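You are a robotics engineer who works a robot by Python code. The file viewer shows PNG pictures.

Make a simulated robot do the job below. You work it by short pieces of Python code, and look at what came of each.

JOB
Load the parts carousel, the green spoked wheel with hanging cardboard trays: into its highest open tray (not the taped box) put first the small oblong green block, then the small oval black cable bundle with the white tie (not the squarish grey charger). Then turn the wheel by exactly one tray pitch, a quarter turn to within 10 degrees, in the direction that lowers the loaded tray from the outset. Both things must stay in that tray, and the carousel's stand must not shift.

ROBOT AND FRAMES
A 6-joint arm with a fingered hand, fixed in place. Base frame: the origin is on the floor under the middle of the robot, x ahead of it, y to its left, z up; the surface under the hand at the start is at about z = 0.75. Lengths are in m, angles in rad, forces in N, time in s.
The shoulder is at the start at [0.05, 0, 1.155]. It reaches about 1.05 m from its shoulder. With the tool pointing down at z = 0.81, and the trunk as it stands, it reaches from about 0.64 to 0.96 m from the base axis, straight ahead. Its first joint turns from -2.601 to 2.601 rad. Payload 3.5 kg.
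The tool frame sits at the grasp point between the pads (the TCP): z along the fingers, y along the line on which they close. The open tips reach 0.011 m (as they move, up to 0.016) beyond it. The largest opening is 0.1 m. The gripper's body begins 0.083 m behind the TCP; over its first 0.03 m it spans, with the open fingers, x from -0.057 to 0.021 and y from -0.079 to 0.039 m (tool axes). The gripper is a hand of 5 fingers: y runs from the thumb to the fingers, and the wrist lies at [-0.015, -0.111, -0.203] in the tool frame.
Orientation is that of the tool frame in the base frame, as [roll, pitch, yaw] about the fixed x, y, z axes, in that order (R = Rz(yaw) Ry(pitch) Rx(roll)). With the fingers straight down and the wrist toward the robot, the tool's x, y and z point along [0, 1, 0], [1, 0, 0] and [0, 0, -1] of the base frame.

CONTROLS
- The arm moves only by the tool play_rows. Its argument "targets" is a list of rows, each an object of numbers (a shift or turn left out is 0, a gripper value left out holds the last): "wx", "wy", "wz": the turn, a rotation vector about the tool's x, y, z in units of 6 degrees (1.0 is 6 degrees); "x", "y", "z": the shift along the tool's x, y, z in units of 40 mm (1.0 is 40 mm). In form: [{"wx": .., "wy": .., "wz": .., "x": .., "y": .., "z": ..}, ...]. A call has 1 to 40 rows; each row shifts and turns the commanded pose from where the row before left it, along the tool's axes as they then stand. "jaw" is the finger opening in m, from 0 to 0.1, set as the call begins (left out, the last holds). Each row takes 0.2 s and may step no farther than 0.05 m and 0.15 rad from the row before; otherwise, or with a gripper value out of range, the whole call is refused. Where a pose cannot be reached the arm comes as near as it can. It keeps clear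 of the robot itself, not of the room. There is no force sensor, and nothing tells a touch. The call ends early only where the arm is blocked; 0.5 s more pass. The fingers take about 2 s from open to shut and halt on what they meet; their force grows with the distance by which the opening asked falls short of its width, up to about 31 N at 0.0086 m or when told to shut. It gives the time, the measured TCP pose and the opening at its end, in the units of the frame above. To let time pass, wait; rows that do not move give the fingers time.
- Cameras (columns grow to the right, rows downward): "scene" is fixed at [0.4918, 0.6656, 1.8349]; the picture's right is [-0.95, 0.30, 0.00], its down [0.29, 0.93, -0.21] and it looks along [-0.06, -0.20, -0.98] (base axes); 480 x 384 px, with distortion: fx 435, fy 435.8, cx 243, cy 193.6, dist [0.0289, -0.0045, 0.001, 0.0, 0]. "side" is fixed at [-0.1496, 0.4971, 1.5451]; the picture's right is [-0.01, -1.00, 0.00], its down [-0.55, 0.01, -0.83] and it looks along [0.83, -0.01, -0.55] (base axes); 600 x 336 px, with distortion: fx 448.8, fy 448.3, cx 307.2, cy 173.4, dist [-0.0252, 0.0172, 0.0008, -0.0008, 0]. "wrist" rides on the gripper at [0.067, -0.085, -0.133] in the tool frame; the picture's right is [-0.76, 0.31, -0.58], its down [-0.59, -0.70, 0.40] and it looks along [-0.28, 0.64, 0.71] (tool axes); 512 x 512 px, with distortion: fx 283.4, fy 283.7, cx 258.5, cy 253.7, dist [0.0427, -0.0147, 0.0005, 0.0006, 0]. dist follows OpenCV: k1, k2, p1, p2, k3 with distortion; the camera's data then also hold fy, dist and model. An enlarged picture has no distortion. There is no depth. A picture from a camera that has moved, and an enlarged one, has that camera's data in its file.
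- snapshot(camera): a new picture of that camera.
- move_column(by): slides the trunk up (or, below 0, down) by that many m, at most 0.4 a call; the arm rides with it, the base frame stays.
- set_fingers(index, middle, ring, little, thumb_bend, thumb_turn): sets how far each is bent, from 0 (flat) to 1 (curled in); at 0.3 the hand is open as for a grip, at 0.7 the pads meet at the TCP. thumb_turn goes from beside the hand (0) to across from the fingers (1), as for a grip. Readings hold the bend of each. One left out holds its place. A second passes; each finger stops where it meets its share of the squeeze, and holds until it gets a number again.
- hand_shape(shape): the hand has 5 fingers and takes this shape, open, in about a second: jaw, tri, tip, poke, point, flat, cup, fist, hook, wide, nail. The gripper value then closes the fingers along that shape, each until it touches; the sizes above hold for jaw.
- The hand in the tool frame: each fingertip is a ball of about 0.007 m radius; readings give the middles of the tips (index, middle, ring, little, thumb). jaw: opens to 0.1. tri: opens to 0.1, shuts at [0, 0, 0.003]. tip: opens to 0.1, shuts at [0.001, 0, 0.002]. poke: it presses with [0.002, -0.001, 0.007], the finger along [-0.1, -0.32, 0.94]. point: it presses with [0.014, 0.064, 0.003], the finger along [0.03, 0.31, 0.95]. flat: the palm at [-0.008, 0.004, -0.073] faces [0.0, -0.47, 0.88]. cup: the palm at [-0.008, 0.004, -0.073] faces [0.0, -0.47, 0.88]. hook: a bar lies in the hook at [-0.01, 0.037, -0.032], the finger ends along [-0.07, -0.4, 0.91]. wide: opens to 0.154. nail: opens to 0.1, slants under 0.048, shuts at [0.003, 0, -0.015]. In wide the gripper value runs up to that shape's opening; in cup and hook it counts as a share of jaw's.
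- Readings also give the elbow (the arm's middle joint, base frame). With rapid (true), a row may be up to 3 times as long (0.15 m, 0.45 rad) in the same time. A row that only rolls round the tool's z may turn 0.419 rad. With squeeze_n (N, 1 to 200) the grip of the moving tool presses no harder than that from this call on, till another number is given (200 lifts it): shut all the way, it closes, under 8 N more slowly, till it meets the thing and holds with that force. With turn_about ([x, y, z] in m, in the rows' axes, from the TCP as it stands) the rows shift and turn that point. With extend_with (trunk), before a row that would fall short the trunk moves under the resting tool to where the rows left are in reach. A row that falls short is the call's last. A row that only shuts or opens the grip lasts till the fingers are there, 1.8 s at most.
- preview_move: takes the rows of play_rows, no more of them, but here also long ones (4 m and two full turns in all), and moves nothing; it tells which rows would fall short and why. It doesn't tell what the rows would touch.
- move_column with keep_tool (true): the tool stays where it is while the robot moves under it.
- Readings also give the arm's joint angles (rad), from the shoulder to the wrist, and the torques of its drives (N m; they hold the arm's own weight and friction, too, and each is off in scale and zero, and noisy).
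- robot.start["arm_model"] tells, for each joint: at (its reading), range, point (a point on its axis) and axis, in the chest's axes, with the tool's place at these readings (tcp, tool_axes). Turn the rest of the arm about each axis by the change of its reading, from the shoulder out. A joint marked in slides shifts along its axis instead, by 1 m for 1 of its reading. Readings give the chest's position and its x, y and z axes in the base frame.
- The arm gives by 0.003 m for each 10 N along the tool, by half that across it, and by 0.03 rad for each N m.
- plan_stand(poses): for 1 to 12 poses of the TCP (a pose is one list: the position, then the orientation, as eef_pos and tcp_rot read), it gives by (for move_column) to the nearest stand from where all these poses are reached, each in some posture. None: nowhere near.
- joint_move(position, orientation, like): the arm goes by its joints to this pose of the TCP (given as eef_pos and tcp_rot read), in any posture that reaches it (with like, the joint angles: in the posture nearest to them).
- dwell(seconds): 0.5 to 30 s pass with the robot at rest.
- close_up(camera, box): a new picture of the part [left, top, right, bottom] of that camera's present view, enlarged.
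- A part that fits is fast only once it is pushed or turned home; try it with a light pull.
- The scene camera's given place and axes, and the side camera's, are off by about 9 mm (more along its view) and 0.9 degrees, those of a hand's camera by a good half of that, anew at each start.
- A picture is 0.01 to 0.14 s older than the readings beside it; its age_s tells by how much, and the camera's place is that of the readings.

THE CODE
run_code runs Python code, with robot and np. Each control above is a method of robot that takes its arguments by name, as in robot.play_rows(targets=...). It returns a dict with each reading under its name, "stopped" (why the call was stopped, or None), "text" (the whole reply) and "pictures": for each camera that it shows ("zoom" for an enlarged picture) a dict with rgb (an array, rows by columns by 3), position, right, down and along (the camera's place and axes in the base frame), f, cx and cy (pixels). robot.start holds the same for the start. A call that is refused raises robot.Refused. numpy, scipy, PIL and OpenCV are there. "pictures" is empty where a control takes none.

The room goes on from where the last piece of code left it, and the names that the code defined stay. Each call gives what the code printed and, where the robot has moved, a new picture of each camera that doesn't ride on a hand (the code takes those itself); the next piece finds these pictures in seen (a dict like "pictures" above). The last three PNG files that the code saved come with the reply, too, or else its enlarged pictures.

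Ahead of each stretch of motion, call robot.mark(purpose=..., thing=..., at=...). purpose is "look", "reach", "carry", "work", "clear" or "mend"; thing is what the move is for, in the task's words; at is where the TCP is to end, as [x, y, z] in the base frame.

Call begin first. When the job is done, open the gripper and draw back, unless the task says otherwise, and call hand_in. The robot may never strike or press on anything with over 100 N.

Request:
begin()

```text
The code runs in /workdir/runs/start0.
time_s: 0.0
eef_pos: [0.4053, 0.4677, 1.2428]
tcp_rot: [3.141, 0.003, 1.572]
opening: 0.0998
shape: jaw
bend: [0.3, 0.3, 0.3, 0.3, 0.3, 0.98]
fingertips: [[0.0064, 0.0553, 0.0008], [-0.0108, 0.0567, 0.0043], [-0.0277, 0.0575, -0.0007], [-0.0428, 0.053, -0.0213], [0.001, -0.0577, 0.0034]]
joint angles: [-1.073, 2.087, 0.0, 0.11, -0.564, -1.716, 0.883]
joint torques: [1.03, 16.17, -2.02, 12.89, -0.37, 0.53, -0.17]
elbow: [0.2552, 0.3721, 1.3956]
trunk travel left (down, up): [-0.65, 0.06]
chest position: [-0.0015, 0.0024, 1.1552]
chest axes: [[1.0, 0.0004, 0.0013], [-0.0004, 1.0, -0.0017], [-0.0013, 0.0017, 1.0]]
at 0 s; pictures: scene, side
```

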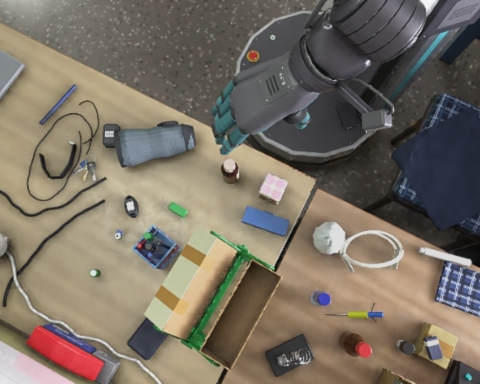

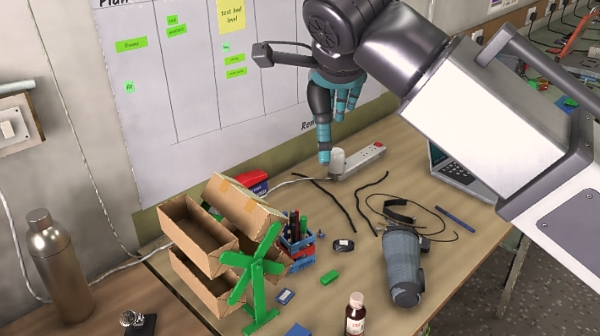

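```python
print(robot.start.keys())
print(robot.start['arm_model'])
for k,v in robot.start['pictures'].items():
    print(k,{a:b for a,b in v.items() if a!='rgb'})
from PIL import Image
r=robot.close_up(camera='scene',box=[120,210,300,380])
r=robot.close_up(camera='side',box=[140,160,360,336])
r=robot.close_up(camera='scene',box=[70,160,210,290])
print(r['text'])
```

```text
dict_keys(['stopped', 'text', 'time_s', 'eef_pos', 'tcp_rot', 'opening', 'shape', 'bend', 'fingertips', 'joint angles', 'joint torques', 'elbow', 'trunk travel left (down, up)', 'chest position', 'chest axes', 'pictures', 'arm_model'])
{'at': [-1.07303, 2.08672, 0.0, 0.11048, -0.56304, -1.71496, 0.88279], 'range': [[-2.56563, 2.56563], [0.66323, 2.40855], [0.0, 0.0], [0.0, 0.33161], [-2.86234, 2.86234], [-2.00713, 2.00713], [-3.00197, 3.00197]], 'point': [[0.0513, -0.0017, -0.1298], [0.0515, -0.0019, 0.0002], [0.2012, 0.2729, 0.1781], [0.2554, 0.3725, 0.2425], [0.2554, 0.3725, 0.2425], [0.297, 0.4488, 0.292], [0.3361, 0.4489, 0.24]], 'axis': [[-0.0013, 0.0017, -1.0], [0.8787, -0.4775, -0.0019], [0.0, 0.0, 0.0], [0.4159, 0.7635, 0.4941], [0.4159, 0.7635, 0.4941], [0.6179, -0.6359, 0.4624], [0.6006, 0.0022, -0.7996]], 'slides': [False, False, False, True, False, False, False], 'tcp': [0.4079, 0.4643, 0.0889], 'tool_axes': [[-0.0004, 1.0, 0.0025], [1.0, 0.0004, -0.0016], [-0.0016, 0.0025, -1.0]]}
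scene {'position': array([0.4918, 0.6656, 1.8349]), 'right': array([-0.9543,  0.2988,  0.    ]), 'down': array([ 0.2919,  0.9321, -0.2143]), 'along': array([-0.064 , -0.2045, -0.9768]), 'f': 435.0, 'cx': 243.0, 'cy': 193.6, 'fy': 435.8, 'dist': array([ 0.0289, -0.0045,  0.001 ,  0.    ,  0.    ]), 'model': 'radial', 'age_s': 0.126}
wrist {'position': array([0.3201, 0.5362, 1.3761]), 'right': array([ 0.3072, -0.7562,  0.5778]), 'down': array([-0.7019, -0.59  , -0.3991]), 'along': array([ 0.6427, -0.2828, -0.712 ]), 'f': 283.4, 'cx': 258.5, 'cy': 253.7, 'fy': 283.7, 'dist': array([ 0.0427, -0.0147,  0.0005,  0.0006,  0.    ]), 'model': 'radial', 'age_s': 0.116}
side {'position': array([-0.1496,  0.4971,  1.5451]), 'right': array([-0.0105, -0.9999,  0.    ]), 'down': array([-0.5539,  0.0058, -0.8325]), 'along': array([ 0.8325, -0.0087, -0.554 ]), 'f': 448.8, 'cx': 307.2, 'cy': 173.4, 'fy': 448.3, 'dist': array([-0.0252,  0.0172,  0.0008, -0.0008,  0.    ]), 'model': 'radial', 'age_s': 0.123}
2.97 times; it has an f, cx and cy of its own
at 0 s; pictures: 002_zoom.png, 003_zoom.png, 004_zoom.png
```

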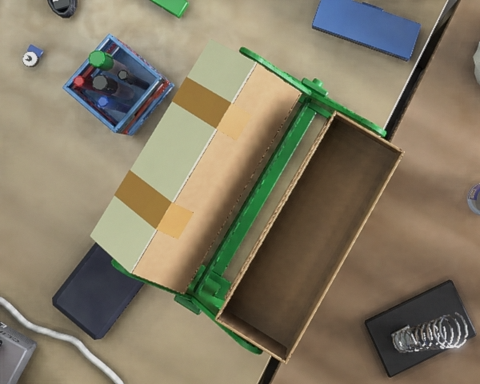

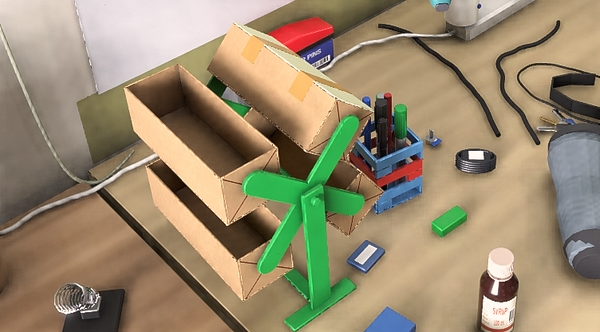

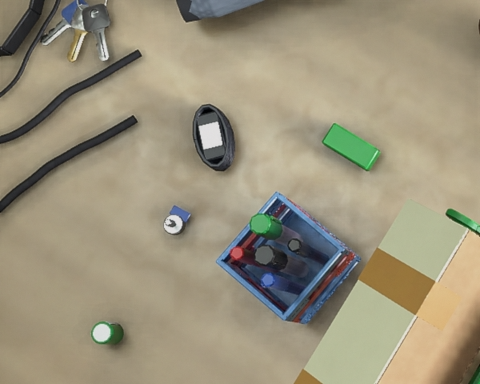

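```python
import os
print(os.listdir('.'))
S0=robot.start['pictures']
Image.fromarray(S0['wrist']['rgb']).resize((1024,1024),Image.LANCZOS).save('w0.png')
def zoom(cam,box,name=None,scale=2):
    r=robot.close_up(camera=cam,box=box)
    p=r['pictures']['zoom']
    if name:
        im=Image.fromarray(p['rgb']); im=im.resize((im.width*scale,im.height*scale),Image.LANCZOS); im.save(name)
    return p
zs1=zoom('side',[195,205,315,336],'zs1.png')
zc1=zoom('scene',[130,215,300,380],'zc1.png')
print({a:b for a,b in zs1.items() if a!='rgb'}, zs1['rgb'].shape)
print({a:b for a,b in zc1.items() if a!='rgb'}, zc1['rgb'].shape)
```

```text
['now.json', '.link', '.new', '.mark', '.shown', 'printed.txt', 'pics']
{'position': array([-0.1496,  0.4971,  1.5451]), 'right': array([-0.0105, -0.9999,  0.    ]), 'down': array([-0.5539,  0.0058, -0.8325]), 'along': array([ 0.8325, -0.0087, -0.554 ]), 'f': 1131.6, 'cx': 431.7, 'cy': -79.9, 'age_s': 0.123} (332, 600, 3)
{'position': array([0.4918, 0.6656, 1.8349]), 'right': array([-0.9543,  0.2988,  0.    ]), 'down': array([ 0.2919,  0.9321, -0.2143]), 'along': array([-0.064 , -0.2045, -0.9768]), 'f': 1021.4, 'cx': 305.3, 'cy': -50.1, 'age_s': 0.126} (384, 480, 3)
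at 0 s; pictures: w0.png, zs1.png, zc1.png
```

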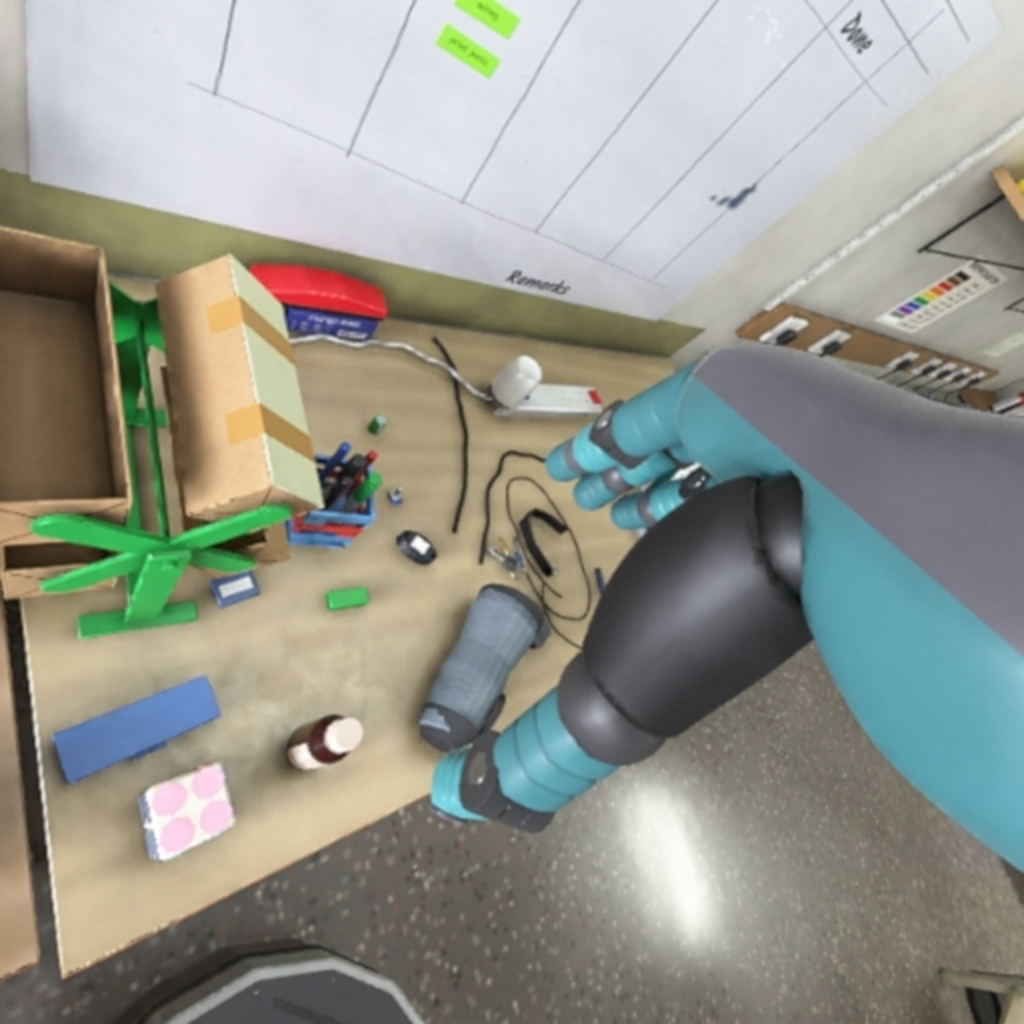

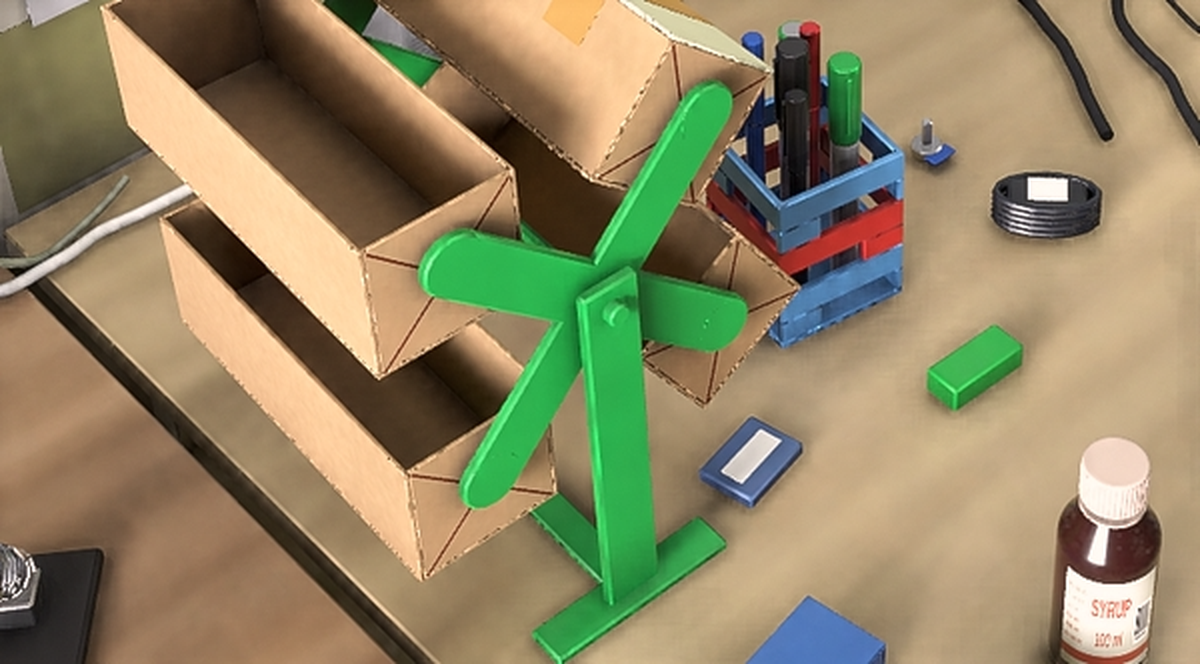

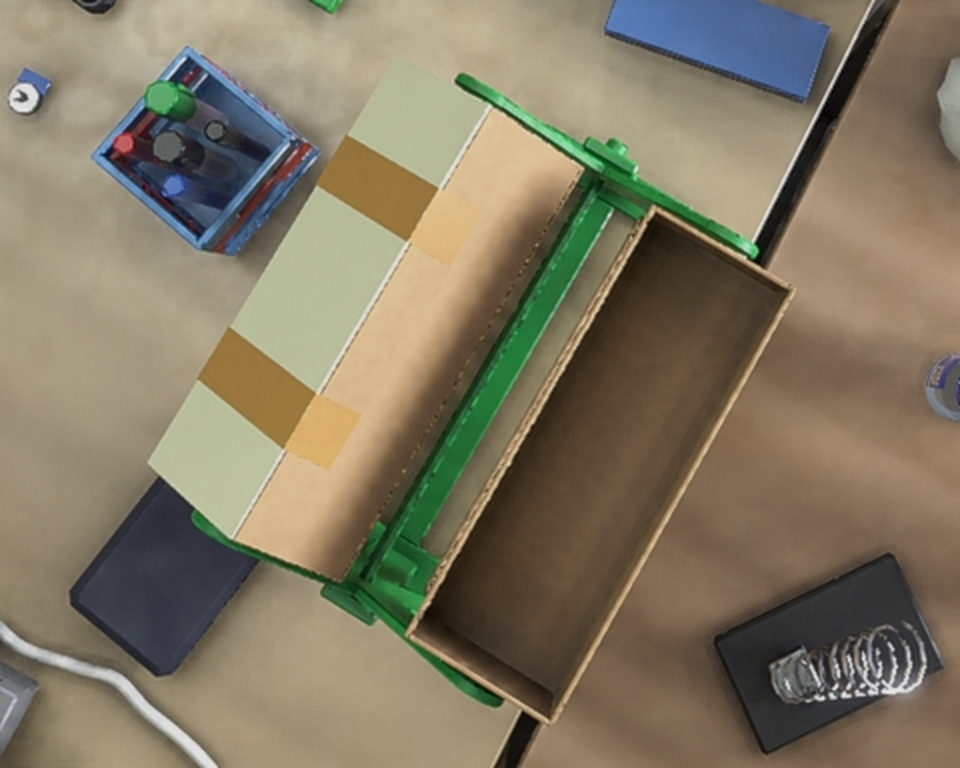

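```python
import cv2
from scipy.spatial.transform import Rotation as Rot
def camR(p): 
    return np.array([p['right'],p['down'],p['along']],float)
def KK(p):
    return np.array([[p['f'],0,p['cx']],[0,p.get('fy',p['f']),p['cy']],[0,0,1.]])
def DD(p): return np.array(p.get('dist',np.zeros(5)),float)
def ray(p,uv):
    n=cv2.undistortPoints(np.array([[uv]],float),KK(p),DD(p))[0,0]
    d=camR(p).T@np.array([n[0],n[1],1]); return np.array(p['position'],float),d/np.linalg.norm(d)
def proj(p,X):
    X=np.atleast_2d(np.array(X,float)); c=(X-p['position'])@camR(p).T
    uv,_=cv2.projectPoints(c,np.zeros(3),np.zeros(3),KK(p),DD(p)); return uv[:,0,:]
def onz(p,uv,z):
    o,d=ray(p,uv); return o+d*(z-o[2])/d[2]
def tri(obs):
    A=np.zeros((3,3));b=np.zeros(3);rs=[]
    for p,uv in obs:
        o,d=ray(p,uv);M=np.eye(3)-np.outer(d,d);A+=M;b+=M@o;rs.append((o,M))
    X=np.linalg.solve(A,b); return X,[round(float(np.linalg.norm(M@(X-o))),4) for o,M in rs]
np.set_printoptions(precision=4,suppress=True)
def save(p,name,scale=2):
    im=Image.fromarray(p['rgb']); im.resize((im.width*scale,im.height*scale),Image.LANCZOS).save(name)
zw1=zoom('wrist',[0,200,170,370],'zw1.png')
zw2=zoom('wrist',[140,230,240,330],'zw2.png')
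zw3=zoom('wrist',[0,100,170,270],'zw3.png')
for z in (zw1,zw2,zw3): print({a:b for a,b in z.items() if a!='rgb'}, z['rgb'].shape)
```

```text
{'position': array([0.3201, 0.5362, 1.3761]), 'right': array([ 0.3072, -0.7562,  0.5778]), 'down': array([-0.7019, -0.59  , -0.3991]), 'along': array([ 0.6427, -0.2828, -0.712 ]), 'f': 861.8, 'cx': 772.0, 'cy': 162.3, 'age_s': 0.116} (512, 512, 3)
{'position': array([0.3201, 0.5362, 1.3761]), 'right': array([ 0.3072, -0.7562,  0.5778]), 'down': array([-0.7019, -0.59  , -0.3991]), 'along': array([ 0.6427, -0.2828, -0.712 ]), 'f': 1457.2, 'cx': 606.1, 'cy': 121.5, 'age_s': 0.116} (512, 512, 3)
{'position': array([0.3201, 0.5362, 1.3761]), 'right': array([ 0.3072, -0.7562,  0.5778]), 'down': array([-0.7019, -0.59  , -0.3991]), 'along': array([ 0.6427, -0.2828, -0.712 ]), 'f': 864.6, 'cx': 774.5, 'cy': 462.5, 'age_s': 0.116} (512, 512, 3)
at 0 s; pictures: zw1.png, zw2.png, zw3.png
```

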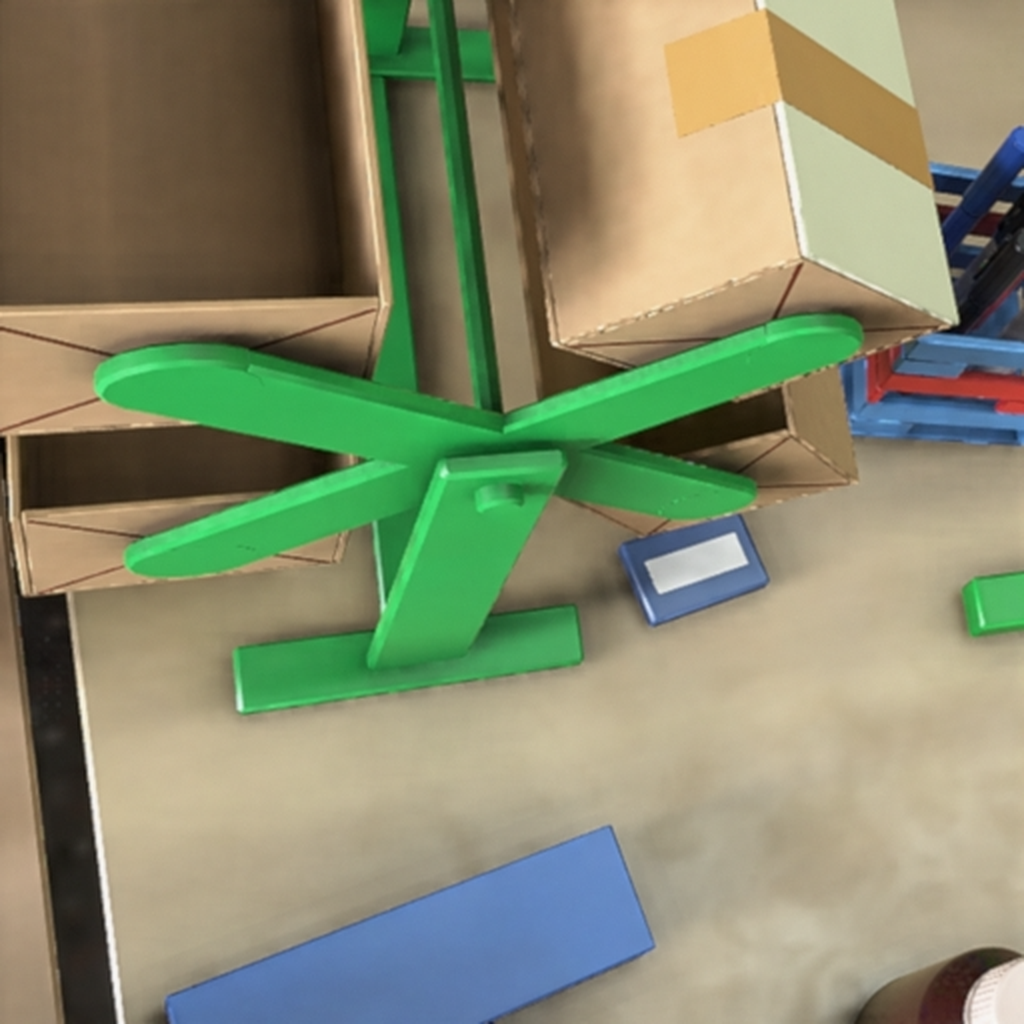

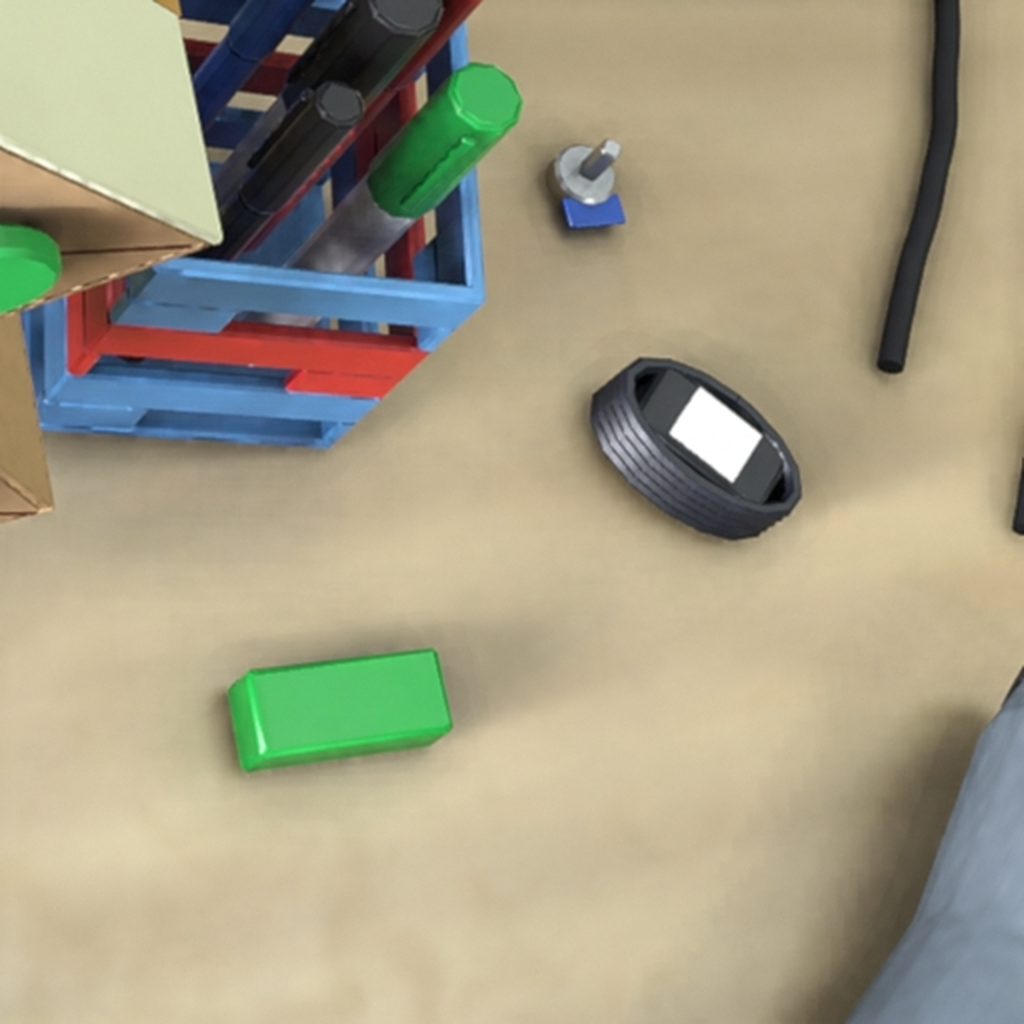

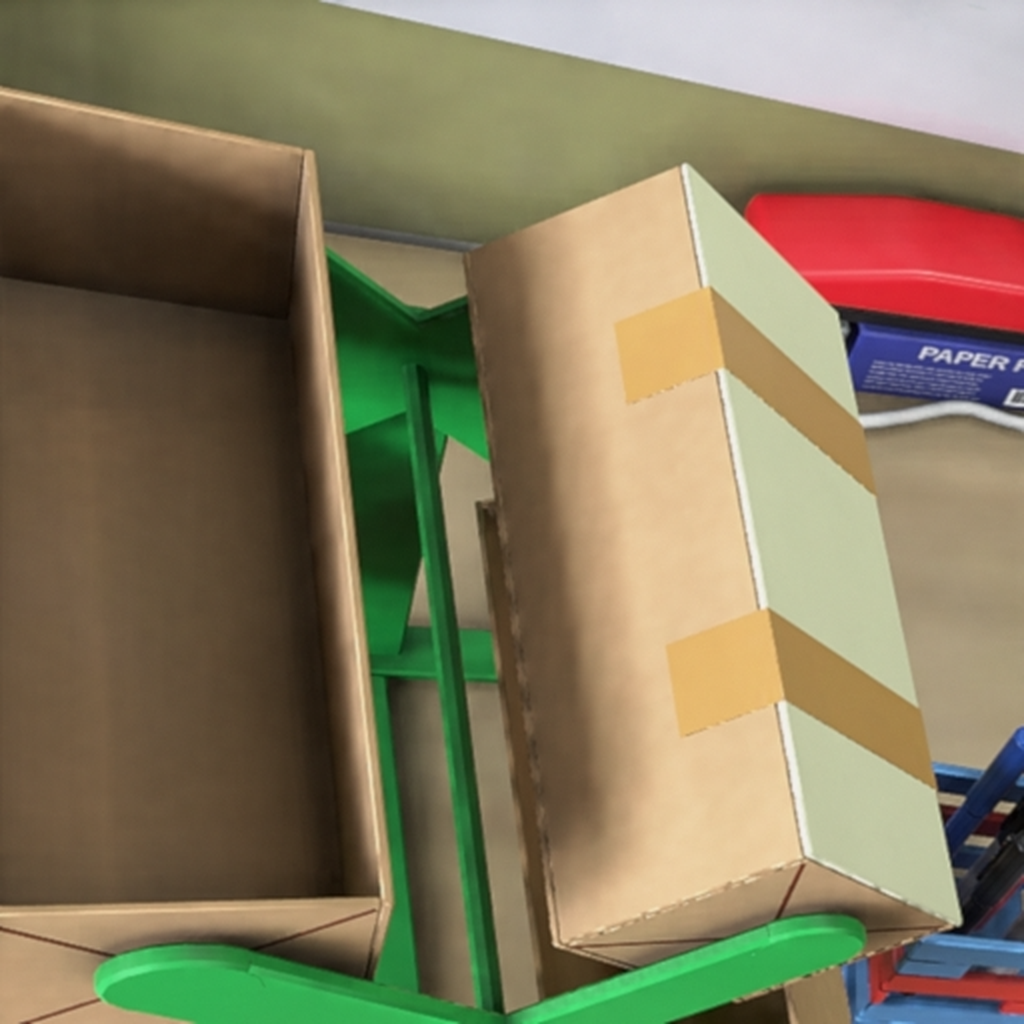

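```python
zs2=zoom('side',[300,225,380,295],'zs2.png')
zc2=zoom('scene',[110,175,200,247],'zc2.png')
zc3=zoom('scene',[200,215,290,287],'zc3.png')
```

```text
at 0 s; pictures: zs2.png, zc2.png, zc3.png
```

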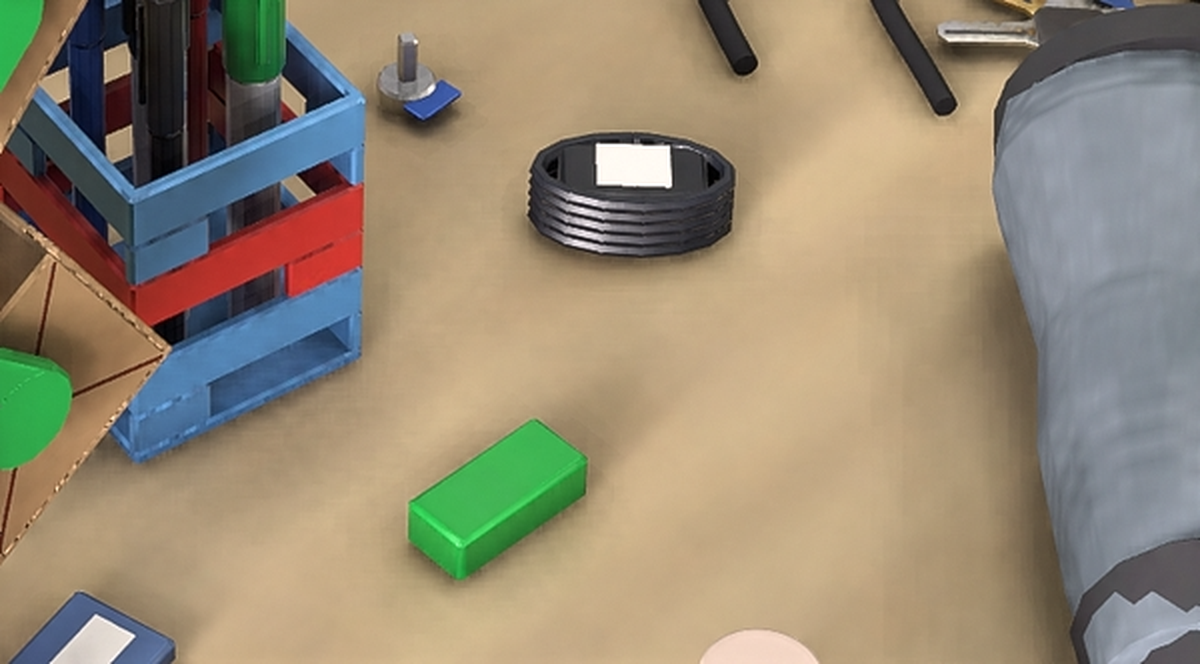

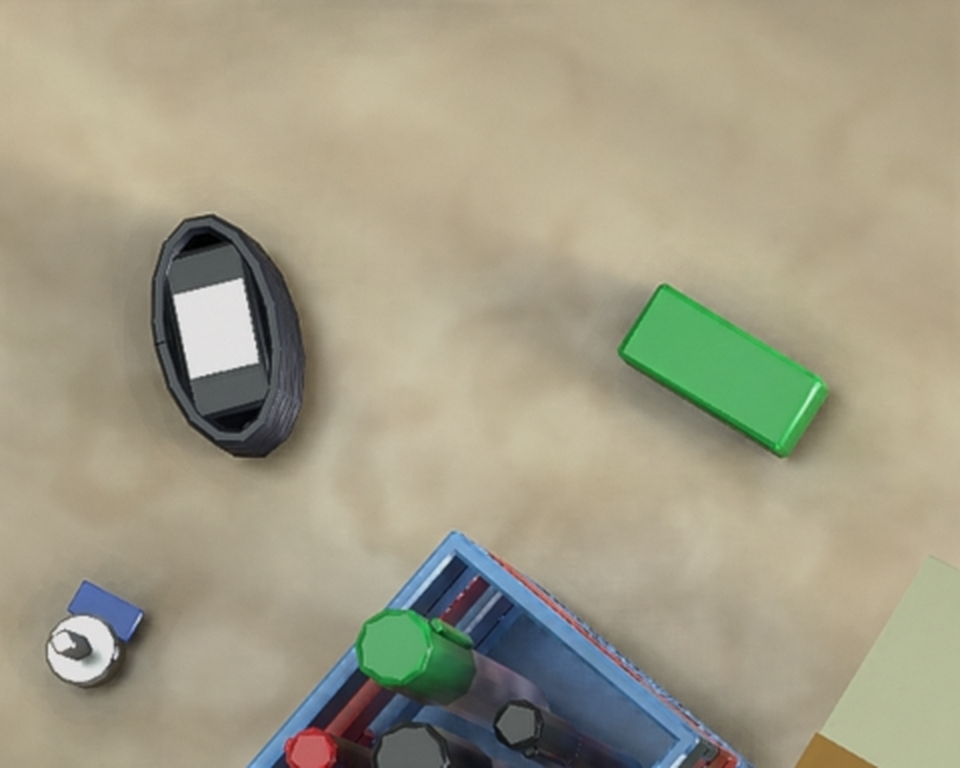

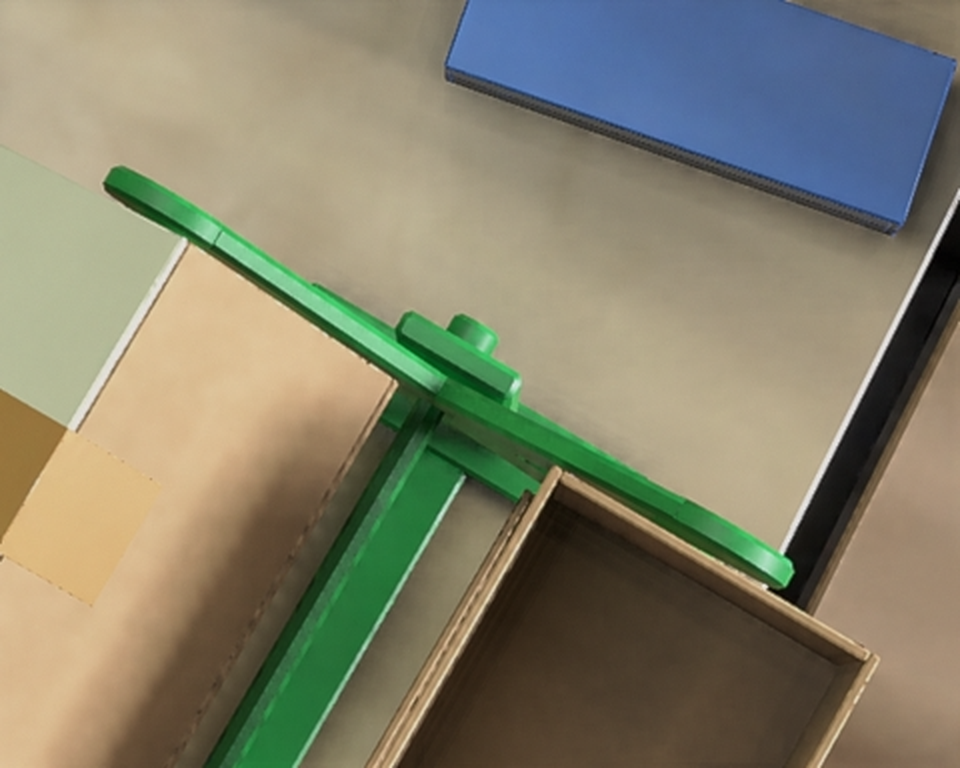

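```python
def Rof(r): return Rot.from_euler('xyz',r['tcp_rot']).as_matrix()
def tips(r): return np.array(r['eef_pos'])+np.array(r['fingertips'])@Rof(r).T
zs4=zoom('side',[290,70,380,175]); zc4=zoom('scene',[200,85,320,165])
from PIL import ImageDraw
def overlay(p,pts,name,scale=2,lines=None,rad=None):
    im=Image.fromarray(p['rgb']); im=im.resize((im.width*scale,im.height*scale),Image.LANCZOS); d=ImageDraw.Draw(im)
    if pts is not None and len(pts):
        for i,(X,uv) in enumerate(zip(pts,proj(p,pts))):
            u,v=(uv+.5)*scale-.5
            rr=3 if rad is None else rad*p['f']*scale/((X-p['position'])@p['along'])
            d.ellipse([u-rr,v-rr,u+rr,v+rr],outline=(255,0,0)); d.text((u+5,v),str(i),fill=(255,255,0))
    for L in lines or []:
        uv=(proj(p,L)+.5)*scale-.5; d.line([tuple(x) for x in uv],fill=(255,0,255))
    im.save(name)
overlay(zs4,tips(robot.start),'a.png',rad=.007);overlay(zc4,tips(robot.start),'b.png',rad=.007);overlay(S0['wrist'],tips(robot.start),'c.png',rad=.007)
def U(u,v,s=2): return ((u+.5)/s-.5,(v+.5)/s-.5)
P={
'lab1':[(zs2,595,143),(zc2,191,379),(zw2,700,387)],
'lab2':[(zs2,670,145),(zc2,173,293),(zw2,762,435)],
'lab3':[(zs2,672,188),(zc2,243,278),(zw2,732,483)],
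'lab4':[(zs2,596,185),(zc2,260,366),(zw2,669,433)],
'pot':[(zs2,408,38),(zc2,63,640),(zw2,611,148)],
'bA':[(zs2,410,503),(zc2,778,452),(zw2,248,672)],
'bB':[(zs2,536,420),(zc2,620,350),(zw2,435,650)],
'bC':[(zs2,587,461),(zc2,664,285),(zw2,451,727)],
'bD':[(zs2,460,545),(zc2,820,385),(zw2,262,755)],
'pen':[(zs2,363,98),(zc2,455,533),(zw2,484,297)],
'tNI':[(zs1,513,168),(zc3,556,468),(zw1,390,303)],
'tNO':[(zs1,362,252),(zc3,878,658)],
'tFI':[(zc1,408,632),(zw3,312,151)],
'xNTL':[(zs1,668,38),(zc3,186,240),(zw1,803,259)],
'xNTR':[(zs1,768,72),(zc2,931,556),(zw2,222,243)],
'xNBL':[(zs1,598,177),(zc3,396,382),(zw1,553,345)],
'xFTL':[(zc1,235,540),(zw3,685,164)],
'xFTR':[(zc1,149,462),(zw3,838,311)],
'peg':[(zs1,621,316),(zc3,477,323),(zw1,500,503)],
'blue1':[(zs1,808,597),(zc3,445,66),(zw1,611,826)],
'gpen':[(zs1,845,62),(zc2,394,647),(zw2,484,98)],
'footL':[(zs1,533,637),(zw1,235,650)],
'footR':[(zs1,700,518),(zw1,577,605)],
}
for k,o in P.items(): print(k,*tri([(p,U(u,v)) for p,u,v in o]))
```

```text
lab1 [0.7089 0.4049 0.7766] [0.0061, 0.0057, 0.0089]
lab2 [0.708  0.3847 0.7766] [0.0062, 0.0064, 0.0092]
lab3 [0.692  0.3856 0.7758] [0.0061, 0.0062, 0.0093]
lab4 [0.6934 0.4059 0.7756] [0.006, 0.0054, 0.009]
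pot [0.7508 0.4545 0.7779] [0.0059, 0.005, 0.0086]
bA [0.5861 0.459  0.7695] [0.0056, 0.0056, 0.0095]
bB [0.6145 0.426  0.7692] [0.0061, 0.0062, 0.0098]
bC [0.601  0.414  0.7687] [0.0062, 0.0064, 0.0101]
bD [0.5726 0.4469 0.7691] [0.0056, 0.0057, 0.0093]
pen [0.6494 0.47   0.8458] [0.006, 0.0046, 0.0089]
tNI [0.4636 0.616  1.0022] [0.0041, 0.0051, 0.0084]
tNO [0.415  0.6637 1.0023] [0.0019, 0.0019]
tFI [0.5998 0.7398 1.0137] [0.0043, 0.0043]
xNTL [0.5127 0.5614 1.0225] [0.0049, 0.0035, 0.0074]
xNTR [0.5457 0.5256 0.9798] [0.0058, 0.0037, 0.008]
xNBL [0.4854 0.5907 0.9778] [0.0043, 0.0047, 0.0078]
xFTL [0.6496 0.687  1.0335] [0.0039, 0.0039]
xFTR [0.6812 0.6507 0.994 ] [0.0022, 0.0022]
peg [0.4671 0.5821 0.9255] [0.0049, 0.0054, 0.0094]
blue1 [0.4522 0.512  0.7796] [0.0051, 0.0065, 0.01]
gpen [0.6594 0.4971 0.8915] [0.0052, 0.0035, 0.0075]
footL [0.4663 0.6315 0.729 ] [0.0001, 0.0001]
footR [0.5299 0.5635 0.7275] [0.0003, 0.0003]
at 0 s; pictures: a.png, b.png, c.png
```

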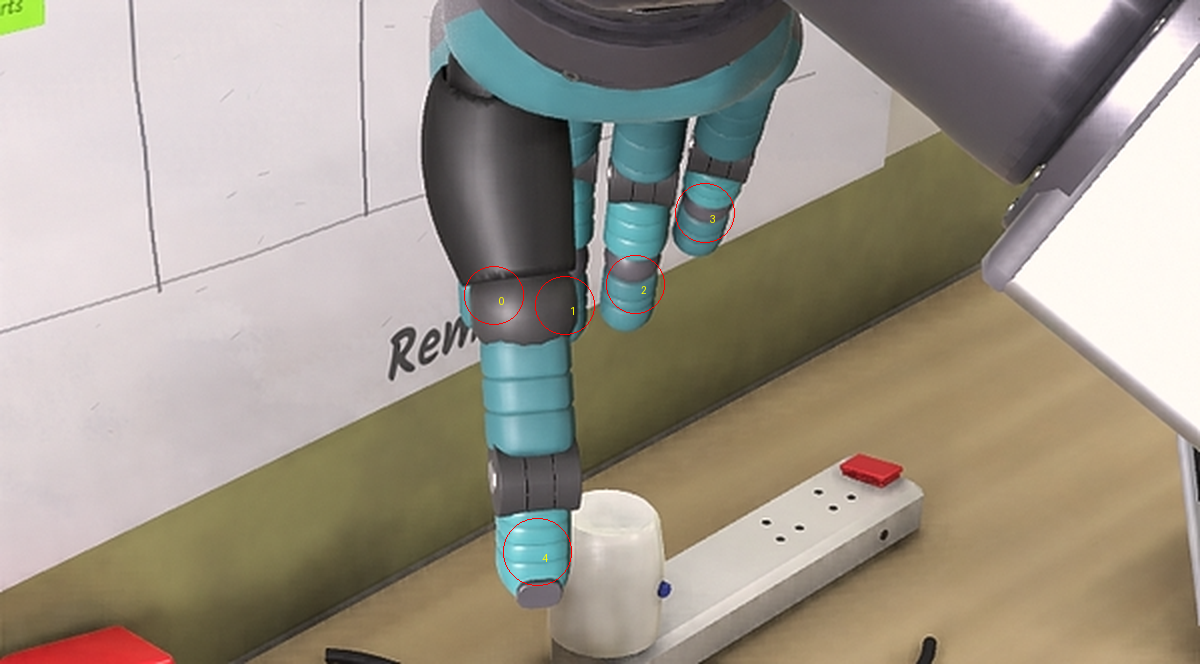

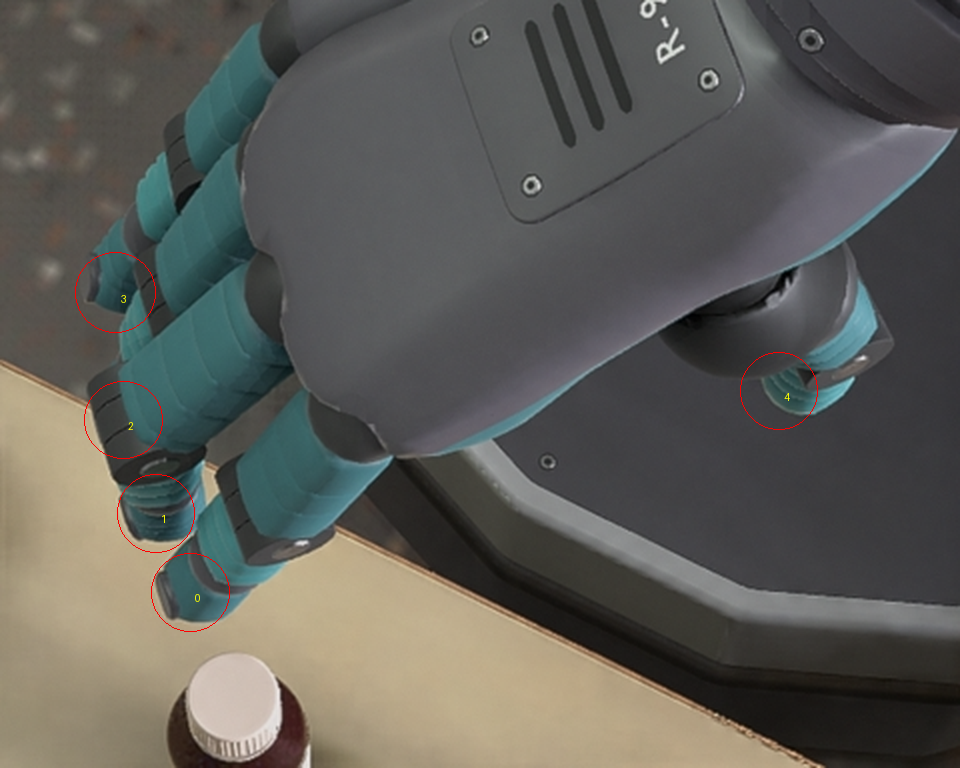

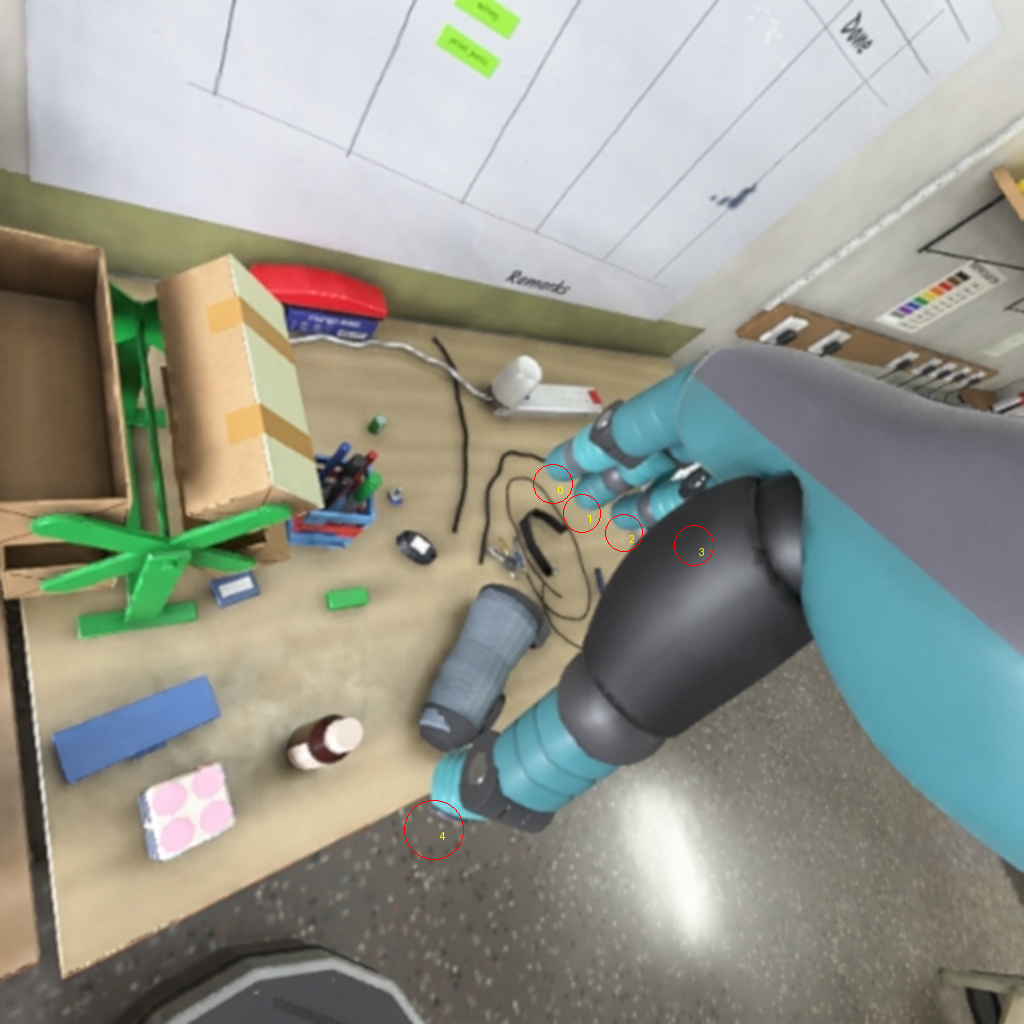

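```python
from scipy.optimize import least_squares
def camname(p):
    if np.allclose(p['position'],S0['scene']['position'],atol=1e-3): return 'scene'
    if np.allclose(p['position'],S0['side']['position'],atol=1e-3): return 'side'
    return 'wrist'
CAL={k:np.zeros(6) for k in ('scene','side','wrist')}
def fix(p,cal=None):
    cal=cal or CAL
    c=cal[camname(p)]; R=camR(p); q=dict(p)
    u,s,vt=np.linalg.svd(R); R=u@vt
    q['position']=np.array(p['position'])+R.T@c[:3]
    R2=Rot.from_rotvec(c[3:]).as_matrix()@R
    q['right'],q['down'],q['along']=R2
    return q
OBS={k:[(p,U(u,v)) for p,u,v in o] for k,o in P.items()}
T0=tips(robot.start); w0=S0['wrist']
KNOWN=[(zs4,U(535,565),T0[4]),(zs4,U(628,302),T0[2]),(zs4,U(698,228),T0[3]),
(zc4,U(192,590),T0[0]),(zc4,U(160,508),T0[1]),(zc4,U(115,280),T0[3]),(zc4,U(805,378),T0[4]),
(w0,U(564,464),T0[0]),(w0,U(592,492),T0[1]),(w0,U(628,511),T0[2]),(w0,U(460,785),T0[4])]
SAMEZ=[('tNI','tFI'),('xNTL','xFTL'),('xNTR','xFTR'),('bA','bB'),('bB','bC'),('bC','bD'),('lab1','lab3'),('footL','footR')]
def perp(p,uv,X):
    o,d=ray(p,uv); v=X-o; e=v-(v@d)*d; return e
def bundle():
    global CAL,X3
    keys=list(OBS); x0=np.concatenate([CAL[k] for k in ('scene','side','wrist')]+[tri([(fix(p),uv) for p,uv in OBS[k]])[0] for k in keys])
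    rays={k:[(p,camname(p),camR(p)@ray(p,uv)[1]) for p,uv in OBS[k]] for k in keys}
    kn=[(p,camname(p),camR(p)@ray(p,uv)[1],X) for p,uv,X in KNOWN]
    def res(x):
        cal={k:x[6*i:6*i+6] for i,k in enumerate(('scene','side','wrist'))}
        dR={k:Rot.from_rotvec(cal[k][3:]).as_matrix() for k in cal}
        X=dict(zip(keys,x[18:].reshape(-1,3))); r=[]
        def e(p,n,dc,Y):
            R=camR(p); c=dR[n]@(R@(Y-p['position'])-cal[n][:3]); return (c/c[2]-dc/dc[2])[:2]*c[2]
        for k in keys:
            for p,n,dc in rays[k]: r+=list(e(p,n,dc,X[k])/0.0007)
        for p,n,dc,Y in kn: r+=list(e(p,n,dc,Y)/0.002)
        for a,b in SAMEZ: r.append((X[a][2]-X[b][2])/0.001)
        for k,s in (('scene',1),('side',1),('wrist',.6)):
            r+=list(cal[k][:3]/(np.array([.005,.005,.008])*s)); r+=list(cal[k][3:]/(0.009*s))
        return np.array(r)
    s=least_squares(res,x0,loss='soft_l1',x_scale=0.01)
    CAL={k:s.x[6*i:6*i+6] for i,k in enumerate(('scene','side','wrist'))}
    X3=dict(zip(keys,s.x[18:].reshape(-1,3)))
    print(s.cost,CAL)
    for k in keys: print(k,X3[k],tri([(fix(p),uv) for p,uv in OBS[k]])[1])
    print([round(np.linalg.norm(perp(fix(p),uv,X)),4) for p,uv,X in KNOWN])
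bundle()
```

```text
22.68659176562113 {'scene': array([-0.0019, -0.007 ,  0.0213,  0.0093, -0.0003, -0.0009]), 'side': array([ 0.0011, -0.0033, -0.0032,  0.0007, -0.0009,  0.0043]), 'wrist': array([-0.0053,  0.0048, -0.0077,  0.0124, -0.005 ,  0.0026])}
lab1 [0.7024 0.4031 0.7774] [0.0002, 0.0001, 0.0002]
lab2 [0.7012 0.3832 0.7778] [0.0001, 0.0004, 0.0003]
lab3 [0.6853 0.3841 0.7772] [0.0, 0.0001, 0.0002]
lab4 [0.6869 0.4042 0.7766] [0.0001, 0.0005, 0.0003]
pot [0.7439 0.4524 0.7788] [0.0002, 0.0003, 0.0004]
bA [0.5811 0.457  0.7693] [0.0002, 0.0003, 0.0001]
bB [0.6091 0.4242 0.7693] [0.0001, 0.0003, 0.0003]
bC [0.5955 0.4124 0.7691] [0.0002, 0.0002, 0.0004]
bD [0.5675 0.4451 0.7691] [0.0002, 0.0003, 0.0004]
pen [0.6438 0.4681 0.8461] [0.0003, 0.0002, 0.0005]
tNI [0.4599 0.6139 1.0024] [0.0001, 0.0, 0.0001]
tNO [0.417  0.6609 1.0027] [0.0005, 0.0005]
tFI [0.5971 0.7383 1.0025] [0.0, 0.0]
xNTL [0.5089 0.5596 1.0222] [0.0011, 0.0006, 0.0007]
xNTR [0.5414 0.5236 0.9797] [0.0015, 0.0005, 0.0009]
xNBL [0.4815 0.5893 0.978 ] [0.0018, 0.0008, 0.001]
xFTL [0.6472 0.6851 1.0223] [0.0007, 0.0007]
xFTR [0.68   0.6488 0.9802] [0.0, 0.0]
peg [0.4632 0.5801 0.9251] [0.0005, 0.0007, 0.001]
blue1 [0.4481 0.5101 0.7793] [0.0004, 0.0, 0.0004]
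gpen [0.6537 0.4952 0.8918] [0.0005, 0.0002, 0.0006]
footL [0.4456 0.6238 0.7582] [0.0002, 0.0002]
footR [0.5056 0.5582 0.7584] [0.0001, 0.0001]
[np.float64(0.0012), np.float64(0.0008), np.float64(0.0001), np.float64(0.0005), np.float64(0.0004), np.float64(0.0004), np.float64(0.0002), np.float64(0.0006), np.float64(0.0009), np.float64(0.0013), np.float64(0.0009)]
at 0 s; pictures: none, as the robot has not moved
```

```python
A=(X3['tFI']-X3['tNI'])+(X3['xFTL']-X3['xNTL'])+(X3['xFTR']-X3['xNTR']);A[2]=0;A/=np.linalg.norm(A)
Z=np.array([0,0,1.]);L=np.cross(Z,A)
print('A',A,np.degrees(np.arctan2(A[1],A[0])),'L',L)
H0=X3['peg'].copy()
def loc(X): d=np.array(X)-H0; return np.array([d@A,d@L,d[2]])
def glob(a,l,z): return H0+a*A+l*L+z*Z
for k in X3: print(k,loc(X3[k]))
def onplane(p,uv,a):
    o,d=ray(fix(p),uv); t=(a-(o-H0)@A)/(d@A); return loc(o+t*d)
print('spoke top edges from scene zc3')
for uv in [(118,168),(105,185),(793,570),(780,590),(410,313),(397,333),(520,380),(510,400),(440,385)]:
    print(uv,[loc(onz(fix(zc3),U(*uv),z)) for z in (0.94,1.0)])
# block height
o,d=ray(fix(zs2),U(460,579)); D=X3['bD']; t=((D-o)[:2]@d[:2])/(d[:2]@d[:2]); print('block bottom',o+t*d)
o,d=ray(fix(zs1),U(558,663)); 
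zs5=zoom('side',[210,215,300,295],'zs5.png')
zw5=zoom('wrist',[10,240,150,330],'zw5.png')
zs6=zoom('side',[150,165,260,265],'zs6.png')
```

```text
A [0.7412 0.6713 0.    ] 42.16745587883085 L [-0.6713  0.7412  0.    ]
lab1 [ 0.0585 -0.2918 -0.1477]
lab2 [ 0.0443 -0.3058 -0.1473]
lab3 [ 0.033  -0.2944 -0.1479]
lab4 [ 0.0477 -0.2805 -0.1485]
pot [ 0.1223 -0.2831 -0.1463]
bA [ 0.0048 -0.1704 -0.1558]
bB [ 0.0035 -0.2135 -0.1558]
bC [-0.0145 -0.2132 -0.156 ]
bD [-0.0133 -0.1701 -0.156 ]
pen [ 0.0587 -0.2043 -0.079 ]
tNI [0.0202 0.0273 0.0773]
tNO [0.02   0.0909 0.0776]
tFI [0.2055 0.0274 0.0774]
xNTL [ 0.0201 -0.0459  0.0971]
xNTR [ 0.02   -0.0943  0.0546]
xNBL [ 0.0197 -0.0055  0.0529]
xFTL [ 0.2069 -0.0457  0.0972]
xFTR [ 0.2068 -0.0946  0.055 ]
peg [0. 0. 0.]
blue1 [-0.0582 -0.0418 -0.1458]
gpen [ 0.0842 -0.1909 -0.0333]
footL [ 0.0163  0.0442 -0.1669]
footR [ 0.0167 -0.0447 -0.1667]
spoke top edges from scene zc3
(118, 168) [array([ 0.0098, -0.0731,  0.0149]), array([ 0.0139, -0.0656,  0.0749])]
(105, 185) [array([ 0.0138, -0.0736,  0.0149]), array([ 0.0176, -0.066 ,  0.0749])]
(793, 570) [array([0.0104, 0.074 , 0.0149]), array([0.0145, 0.0715, 0.0749])]
(780, 590) [array([0.0148, 0.0738, 0.0149]), array([0.0186, 0.0712, 0.0749])]
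(410, 313) [array([ 0.0054, -0.0116,  0.0149]), array([ 0.0098, -0.0083,  0.0749])]
(397, 333) [array([ 0.0099, -0.0118,  0.0149]), array([ 0.014 , -0.0085,  0.0749])]
(520, 380) [array([0.0058, 0.0126, 0.0149]), array([0.0101, 0.0142, 0.0749])]
(510, 400) [array([0.0099, 0.0128, 0.0149]), array([0.014 , 0.0145, 0.0749])]
(440, 385) [array([0.0141, 0.0001, 0.0149]), array([0.018 , 0.0026, 0.0749])]
block bottom [0.5675 0.4448 0.7574]
at 0 s; pictures: zs5.png, zw5.png, zs6.png
```

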